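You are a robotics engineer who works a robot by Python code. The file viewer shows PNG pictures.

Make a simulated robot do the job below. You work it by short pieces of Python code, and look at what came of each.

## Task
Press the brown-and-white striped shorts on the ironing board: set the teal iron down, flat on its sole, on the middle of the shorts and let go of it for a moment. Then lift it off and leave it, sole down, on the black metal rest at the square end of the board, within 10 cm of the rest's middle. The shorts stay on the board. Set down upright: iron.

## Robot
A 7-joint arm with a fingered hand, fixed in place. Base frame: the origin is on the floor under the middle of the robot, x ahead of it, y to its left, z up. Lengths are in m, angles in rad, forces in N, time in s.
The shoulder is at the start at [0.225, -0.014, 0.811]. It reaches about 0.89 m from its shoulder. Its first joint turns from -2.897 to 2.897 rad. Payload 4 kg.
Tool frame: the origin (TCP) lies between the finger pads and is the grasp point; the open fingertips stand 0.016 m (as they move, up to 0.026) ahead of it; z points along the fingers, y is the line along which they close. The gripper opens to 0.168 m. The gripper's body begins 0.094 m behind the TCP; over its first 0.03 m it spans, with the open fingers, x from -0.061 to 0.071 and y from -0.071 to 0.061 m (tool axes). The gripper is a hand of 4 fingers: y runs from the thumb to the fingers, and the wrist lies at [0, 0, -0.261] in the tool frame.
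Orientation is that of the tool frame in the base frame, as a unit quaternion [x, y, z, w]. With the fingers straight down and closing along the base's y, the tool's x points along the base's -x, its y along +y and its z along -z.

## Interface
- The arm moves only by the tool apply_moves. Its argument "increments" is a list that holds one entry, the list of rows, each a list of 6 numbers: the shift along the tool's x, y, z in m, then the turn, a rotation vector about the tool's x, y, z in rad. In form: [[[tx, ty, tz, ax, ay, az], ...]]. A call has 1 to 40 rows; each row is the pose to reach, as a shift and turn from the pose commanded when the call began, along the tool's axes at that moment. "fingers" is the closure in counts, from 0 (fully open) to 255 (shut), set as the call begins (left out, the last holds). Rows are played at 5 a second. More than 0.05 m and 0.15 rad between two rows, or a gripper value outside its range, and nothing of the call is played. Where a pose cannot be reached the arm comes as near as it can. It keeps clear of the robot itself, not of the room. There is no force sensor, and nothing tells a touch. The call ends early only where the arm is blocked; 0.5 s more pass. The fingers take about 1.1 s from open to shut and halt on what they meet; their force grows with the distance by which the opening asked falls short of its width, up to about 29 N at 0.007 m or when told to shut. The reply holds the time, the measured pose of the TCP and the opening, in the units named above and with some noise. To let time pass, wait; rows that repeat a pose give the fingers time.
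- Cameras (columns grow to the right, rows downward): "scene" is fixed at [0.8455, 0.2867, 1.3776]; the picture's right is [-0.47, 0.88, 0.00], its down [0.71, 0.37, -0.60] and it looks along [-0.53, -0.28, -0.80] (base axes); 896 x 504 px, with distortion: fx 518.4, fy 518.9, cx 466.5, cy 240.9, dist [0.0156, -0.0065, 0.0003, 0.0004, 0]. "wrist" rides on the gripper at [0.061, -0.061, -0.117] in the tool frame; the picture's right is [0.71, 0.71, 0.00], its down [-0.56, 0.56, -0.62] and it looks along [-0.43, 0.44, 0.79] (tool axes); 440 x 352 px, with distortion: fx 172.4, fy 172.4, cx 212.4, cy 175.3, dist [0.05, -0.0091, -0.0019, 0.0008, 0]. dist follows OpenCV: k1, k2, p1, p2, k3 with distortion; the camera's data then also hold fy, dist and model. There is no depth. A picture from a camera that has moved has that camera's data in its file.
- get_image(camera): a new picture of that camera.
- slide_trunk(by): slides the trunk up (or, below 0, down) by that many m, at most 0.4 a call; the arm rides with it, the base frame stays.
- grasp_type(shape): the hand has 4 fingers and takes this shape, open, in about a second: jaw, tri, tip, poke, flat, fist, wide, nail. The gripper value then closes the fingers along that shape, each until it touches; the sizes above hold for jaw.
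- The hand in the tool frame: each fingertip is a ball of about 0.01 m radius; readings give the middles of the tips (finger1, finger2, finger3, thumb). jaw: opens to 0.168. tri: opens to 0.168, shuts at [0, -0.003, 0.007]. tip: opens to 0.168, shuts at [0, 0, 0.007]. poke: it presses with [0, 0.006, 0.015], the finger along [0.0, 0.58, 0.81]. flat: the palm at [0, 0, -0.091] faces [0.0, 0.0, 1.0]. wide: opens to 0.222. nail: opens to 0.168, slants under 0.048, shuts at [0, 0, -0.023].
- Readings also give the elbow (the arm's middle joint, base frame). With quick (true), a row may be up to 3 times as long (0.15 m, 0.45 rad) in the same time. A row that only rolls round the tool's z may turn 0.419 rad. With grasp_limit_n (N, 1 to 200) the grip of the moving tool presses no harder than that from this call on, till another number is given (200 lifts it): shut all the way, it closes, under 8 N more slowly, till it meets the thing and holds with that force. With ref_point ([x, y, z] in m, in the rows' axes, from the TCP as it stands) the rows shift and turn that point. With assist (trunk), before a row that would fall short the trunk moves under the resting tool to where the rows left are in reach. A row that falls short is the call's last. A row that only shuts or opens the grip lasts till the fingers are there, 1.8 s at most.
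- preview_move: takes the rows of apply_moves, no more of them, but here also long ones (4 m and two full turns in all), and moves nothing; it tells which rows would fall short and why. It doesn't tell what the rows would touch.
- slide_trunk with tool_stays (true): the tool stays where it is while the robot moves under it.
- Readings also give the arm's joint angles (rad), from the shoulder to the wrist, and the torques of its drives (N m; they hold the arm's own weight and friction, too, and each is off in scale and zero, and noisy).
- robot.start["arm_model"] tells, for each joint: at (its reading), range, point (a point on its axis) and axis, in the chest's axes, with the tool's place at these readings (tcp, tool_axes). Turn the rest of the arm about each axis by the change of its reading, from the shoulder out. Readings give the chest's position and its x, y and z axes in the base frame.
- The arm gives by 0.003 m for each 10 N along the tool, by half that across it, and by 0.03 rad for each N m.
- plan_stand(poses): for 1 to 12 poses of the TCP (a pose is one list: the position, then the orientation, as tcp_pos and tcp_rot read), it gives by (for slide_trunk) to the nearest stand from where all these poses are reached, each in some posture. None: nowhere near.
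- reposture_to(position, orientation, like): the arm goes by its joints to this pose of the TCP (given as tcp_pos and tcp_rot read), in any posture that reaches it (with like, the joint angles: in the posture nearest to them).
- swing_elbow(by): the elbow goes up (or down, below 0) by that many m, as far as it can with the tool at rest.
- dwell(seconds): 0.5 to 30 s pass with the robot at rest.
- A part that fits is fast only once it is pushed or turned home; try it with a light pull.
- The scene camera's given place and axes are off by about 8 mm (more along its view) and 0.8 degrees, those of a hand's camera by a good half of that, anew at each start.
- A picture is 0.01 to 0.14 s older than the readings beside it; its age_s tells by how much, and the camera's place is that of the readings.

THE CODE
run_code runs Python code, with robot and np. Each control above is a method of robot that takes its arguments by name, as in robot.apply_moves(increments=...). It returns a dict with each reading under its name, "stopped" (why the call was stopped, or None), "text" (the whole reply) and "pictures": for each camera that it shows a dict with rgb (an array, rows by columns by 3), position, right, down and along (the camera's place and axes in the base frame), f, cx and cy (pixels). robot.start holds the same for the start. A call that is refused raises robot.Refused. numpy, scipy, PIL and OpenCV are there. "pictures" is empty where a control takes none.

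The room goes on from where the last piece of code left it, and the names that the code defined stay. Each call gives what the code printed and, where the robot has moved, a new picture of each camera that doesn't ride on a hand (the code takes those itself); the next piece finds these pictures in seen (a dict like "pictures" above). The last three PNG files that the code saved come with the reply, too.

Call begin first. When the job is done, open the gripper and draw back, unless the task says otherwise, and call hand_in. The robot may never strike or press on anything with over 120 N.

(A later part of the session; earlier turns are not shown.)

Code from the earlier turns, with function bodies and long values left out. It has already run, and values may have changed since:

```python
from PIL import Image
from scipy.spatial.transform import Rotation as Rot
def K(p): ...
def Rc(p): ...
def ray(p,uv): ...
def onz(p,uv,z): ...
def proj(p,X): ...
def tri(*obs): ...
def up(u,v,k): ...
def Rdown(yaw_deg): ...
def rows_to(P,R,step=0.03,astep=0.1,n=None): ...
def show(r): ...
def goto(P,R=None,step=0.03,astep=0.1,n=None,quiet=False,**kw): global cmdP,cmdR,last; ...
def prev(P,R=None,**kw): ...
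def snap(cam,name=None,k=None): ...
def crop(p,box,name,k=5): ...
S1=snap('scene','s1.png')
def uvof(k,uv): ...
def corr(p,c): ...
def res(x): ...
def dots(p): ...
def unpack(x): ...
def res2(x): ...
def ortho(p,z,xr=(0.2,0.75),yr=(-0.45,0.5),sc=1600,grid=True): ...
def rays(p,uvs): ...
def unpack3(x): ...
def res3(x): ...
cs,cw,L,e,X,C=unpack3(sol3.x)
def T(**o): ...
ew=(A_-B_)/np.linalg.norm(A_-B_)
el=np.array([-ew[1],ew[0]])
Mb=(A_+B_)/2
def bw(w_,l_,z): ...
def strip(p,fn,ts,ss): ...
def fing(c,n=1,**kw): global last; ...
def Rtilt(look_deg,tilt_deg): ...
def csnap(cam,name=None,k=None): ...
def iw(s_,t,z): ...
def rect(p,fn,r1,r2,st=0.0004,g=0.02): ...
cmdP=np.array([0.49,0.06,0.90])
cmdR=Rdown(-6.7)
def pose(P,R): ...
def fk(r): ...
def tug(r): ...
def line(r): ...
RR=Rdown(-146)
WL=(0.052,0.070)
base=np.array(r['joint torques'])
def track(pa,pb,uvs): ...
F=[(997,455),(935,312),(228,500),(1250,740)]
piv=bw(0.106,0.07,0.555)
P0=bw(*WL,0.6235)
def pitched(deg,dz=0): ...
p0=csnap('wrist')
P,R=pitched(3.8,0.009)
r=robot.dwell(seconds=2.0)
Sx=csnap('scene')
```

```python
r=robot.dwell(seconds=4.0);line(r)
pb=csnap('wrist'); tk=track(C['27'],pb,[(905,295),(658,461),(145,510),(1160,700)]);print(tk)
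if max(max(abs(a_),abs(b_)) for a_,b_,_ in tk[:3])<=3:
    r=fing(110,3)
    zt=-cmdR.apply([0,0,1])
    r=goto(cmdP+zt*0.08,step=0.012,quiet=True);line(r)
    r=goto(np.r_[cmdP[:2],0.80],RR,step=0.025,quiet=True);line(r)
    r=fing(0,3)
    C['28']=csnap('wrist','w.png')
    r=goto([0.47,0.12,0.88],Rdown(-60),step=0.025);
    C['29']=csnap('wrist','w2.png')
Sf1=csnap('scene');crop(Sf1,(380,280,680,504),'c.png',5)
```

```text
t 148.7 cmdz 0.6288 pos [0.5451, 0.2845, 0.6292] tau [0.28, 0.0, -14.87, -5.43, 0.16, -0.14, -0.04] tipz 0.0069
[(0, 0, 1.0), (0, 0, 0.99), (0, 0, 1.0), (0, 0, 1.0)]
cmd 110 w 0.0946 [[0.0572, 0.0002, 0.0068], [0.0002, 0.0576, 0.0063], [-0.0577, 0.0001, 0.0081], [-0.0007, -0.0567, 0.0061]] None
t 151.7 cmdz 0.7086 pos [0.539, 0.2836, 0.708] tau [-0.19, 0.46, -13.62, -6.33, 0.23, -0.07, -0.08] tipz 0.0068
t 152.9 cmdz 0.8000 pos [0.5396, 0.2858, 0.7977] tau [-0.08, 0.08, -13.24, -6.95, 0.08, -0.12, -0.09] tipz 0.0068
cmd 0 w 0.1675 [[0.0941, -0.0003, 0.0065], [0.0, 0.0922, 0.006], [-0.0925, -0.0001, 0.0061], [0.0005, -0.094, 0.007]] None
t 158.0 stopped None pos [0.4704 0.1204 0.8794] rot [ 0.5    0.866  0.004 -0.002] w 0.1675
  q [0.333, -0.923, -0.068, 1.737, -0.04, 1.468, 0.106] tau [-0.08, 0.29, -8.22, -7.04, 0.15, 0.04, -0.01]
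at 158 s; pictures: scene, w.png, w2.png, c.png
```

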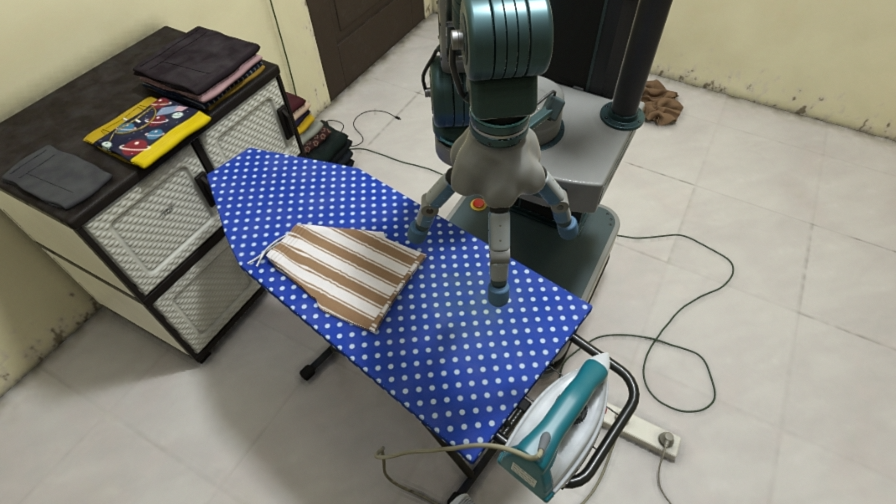

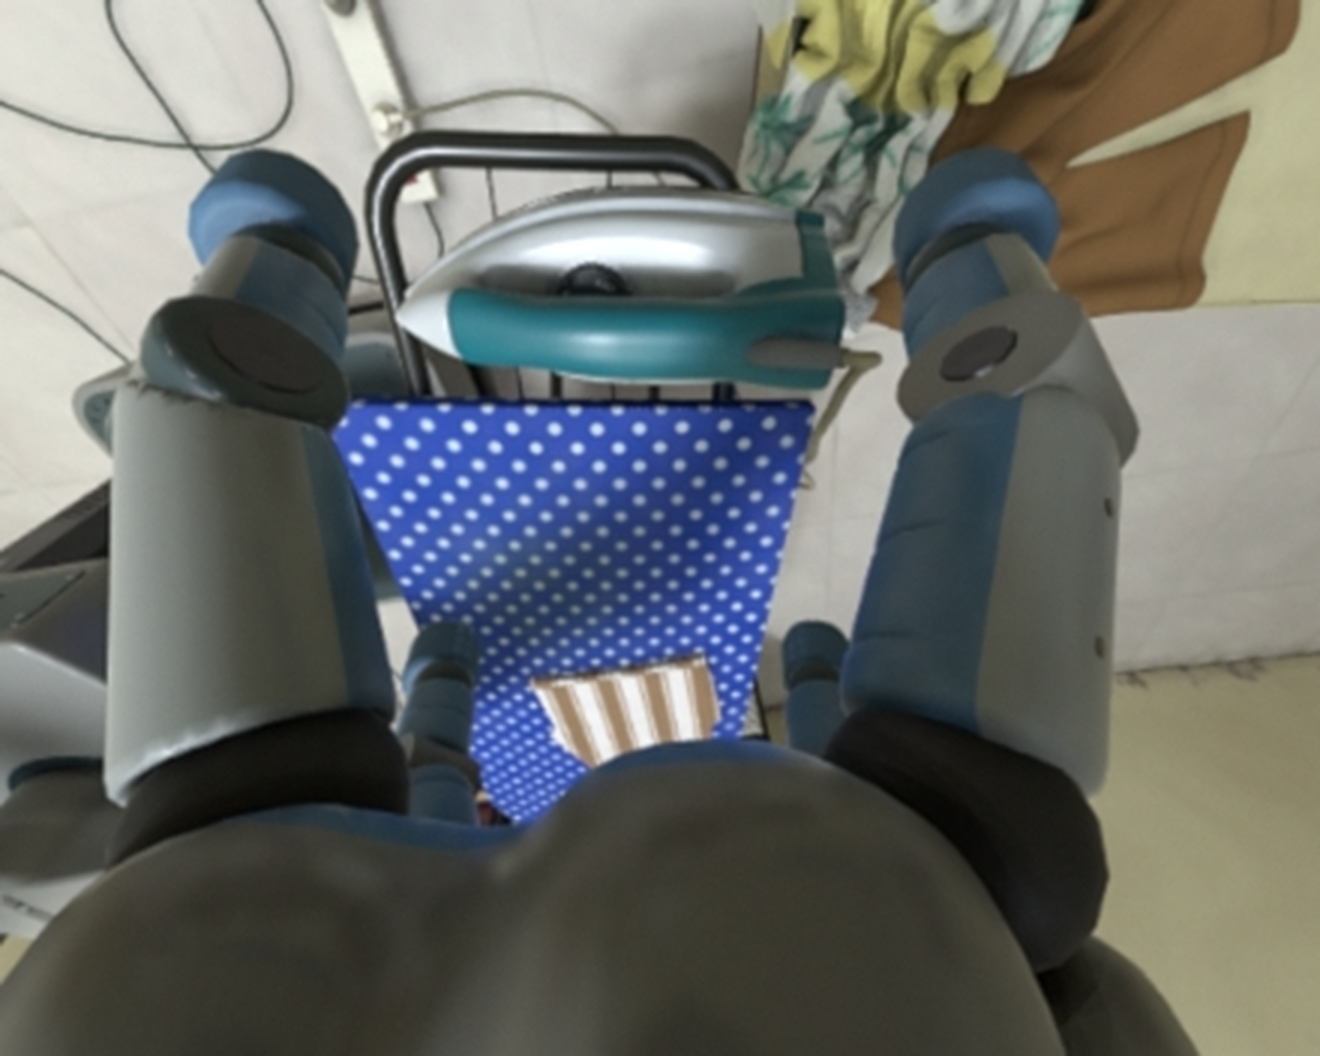

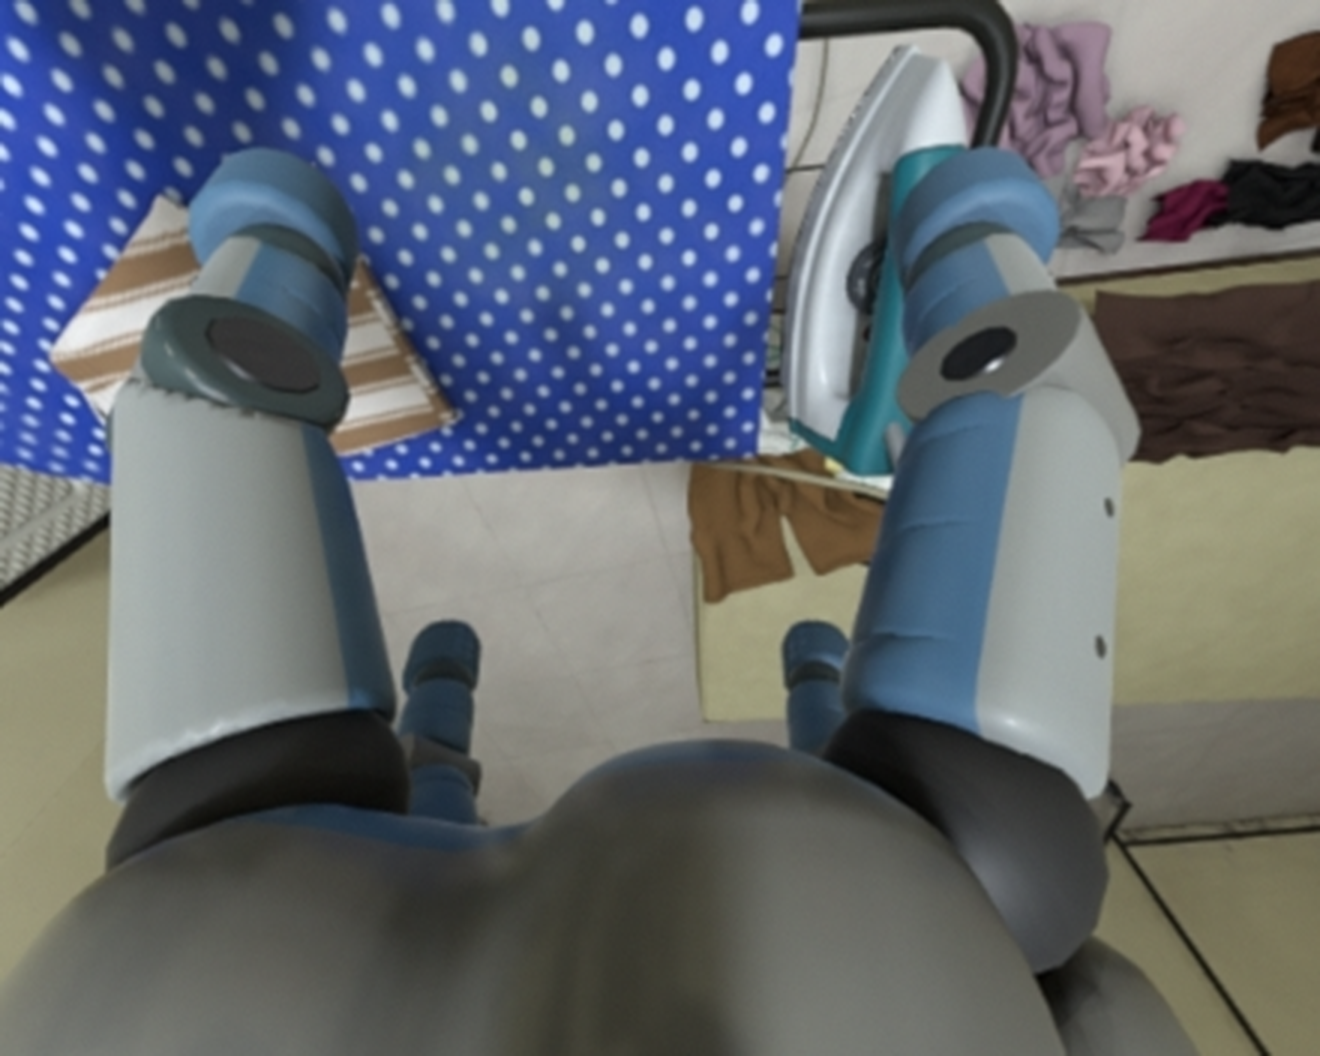

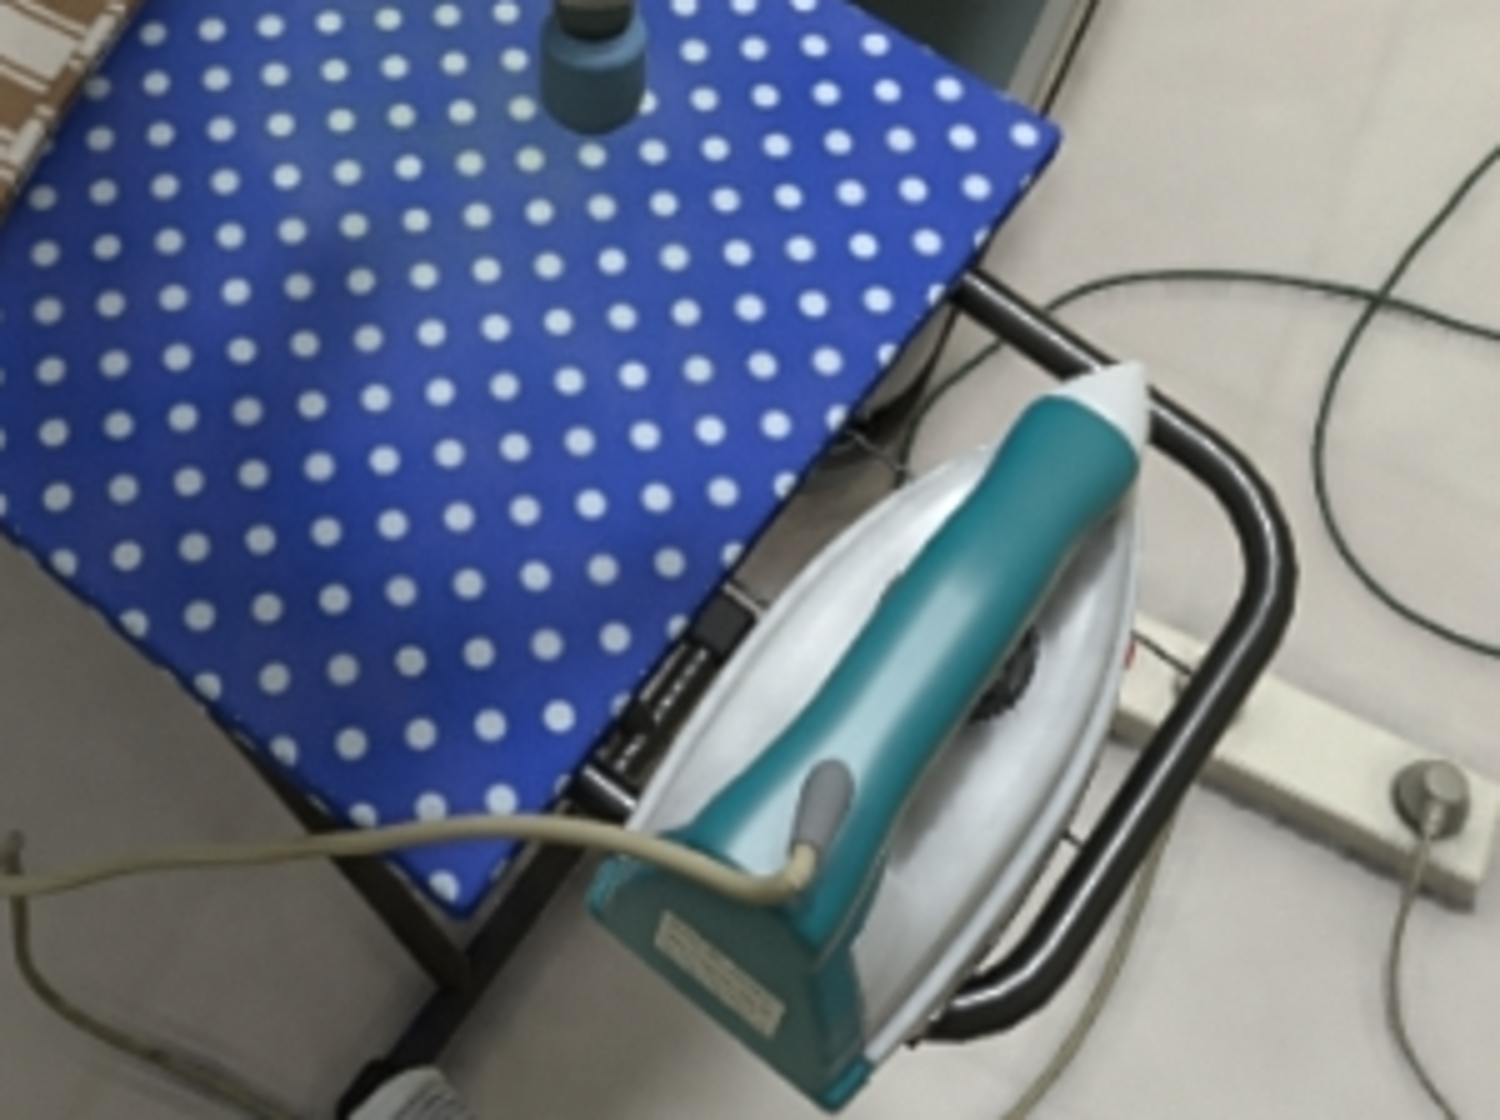

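```python
r=robot.dwell(seconds=15)
Sf2=csnap('scene')
def s3(u,v): return (int((380+u/5)*3),int((280+v/5)*3))
print('iron drift px/3',track(Sf1,Sf2,[s3(820,790),s3(1060,410),s3(700,960)]))
print('shorts/strip/clothes vs start',track(S1,Sf2,[(int(u*1.5),int(v*1.5)) for u,v in [(595,452),(535,511),(750,660),(848,513),(1332,878),(280,330),(400,200)]]))
def cu(u,v): return (380+(u+.5)/5-.5,280+(v+.5)/5-.5)
sb=tri((Sf1,cu(832,763)),(C['28'],up(750,353,3)));nose=tri((Sf1,cu(1143,364)),(C['28'],up(408,318,3)),(C['29'],up(941,57,3)))
print(sb,nose)
for nm,P in (('sleeve base',sb[0]),('nose top',nose[0])): print(nm,'w,l',((P[:2]-Mb)@np.c_[ew,el]).round(3),'z',P[2])
ctr=(sb[0][:2]+nose[0][:2])/2+ew*0.012
print('iron middle from rest middle',np.linalg.norm(ctr-bw(-0.003,0.072,0)[:2]).round(3))
Image.fromarray(Sf2['rgb']).resize((1792,1008),Image.LANCZOS).save('s.png')
```

```text
iron drift px/3 [(0, 0, 1.0), (0, 0, 1.0), (0, 0, 1.0)]
shorts/strip/clothes vs start [(0, 0, 0.97), (1, 0, 0.97), (0, 1, 0.96), (0, 0, 0.98), (0, 0, 1.0), (0, 0, 1.0), (0, 0, 1.0)]
(array([0.5953, 0.2729, 0.6645]), [0.0011, 0.0011]) (array([0.4122, 0.3094, 0.6101]), [0.0028, 0.0044, 0.0017])
sleeve base w,l [0.1   0.069] z 0.6645
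nose top w,l [-0.086  0.07 ] z 0.6101
iron middle from rest middle 0.022
at 173 s; pictures: scene, s.png
```

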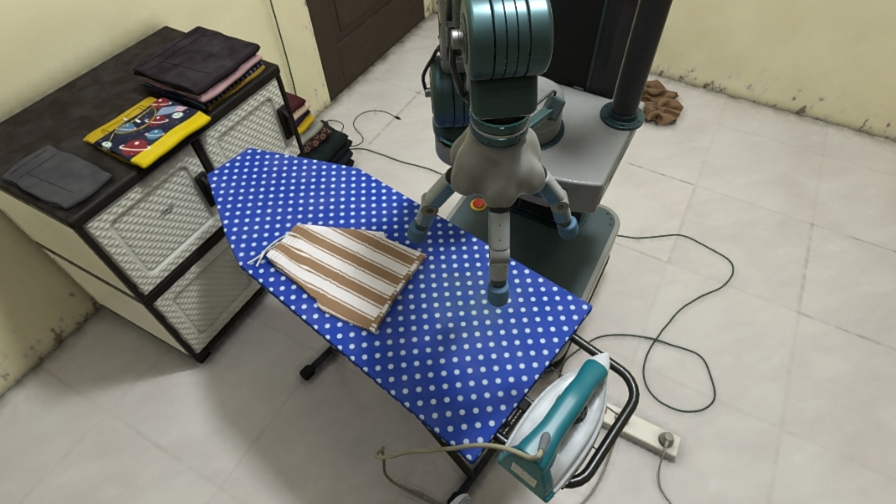

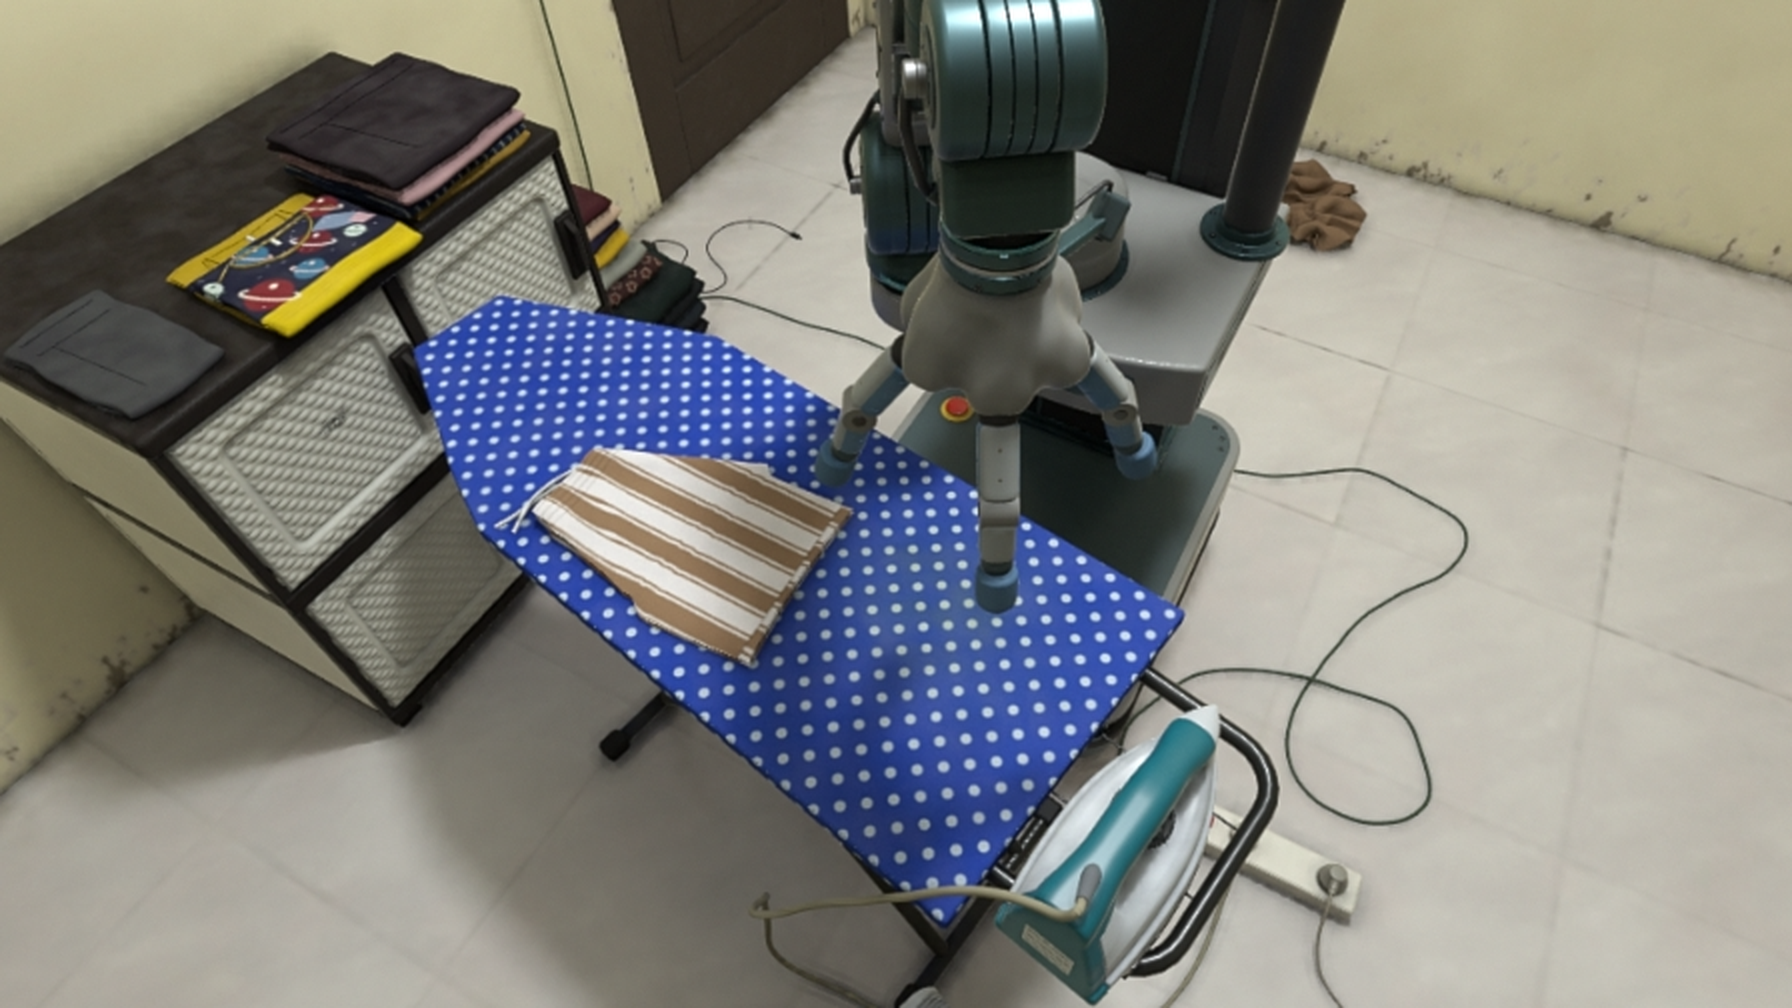

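Request:
hand_in()

```text
Handed in.
```

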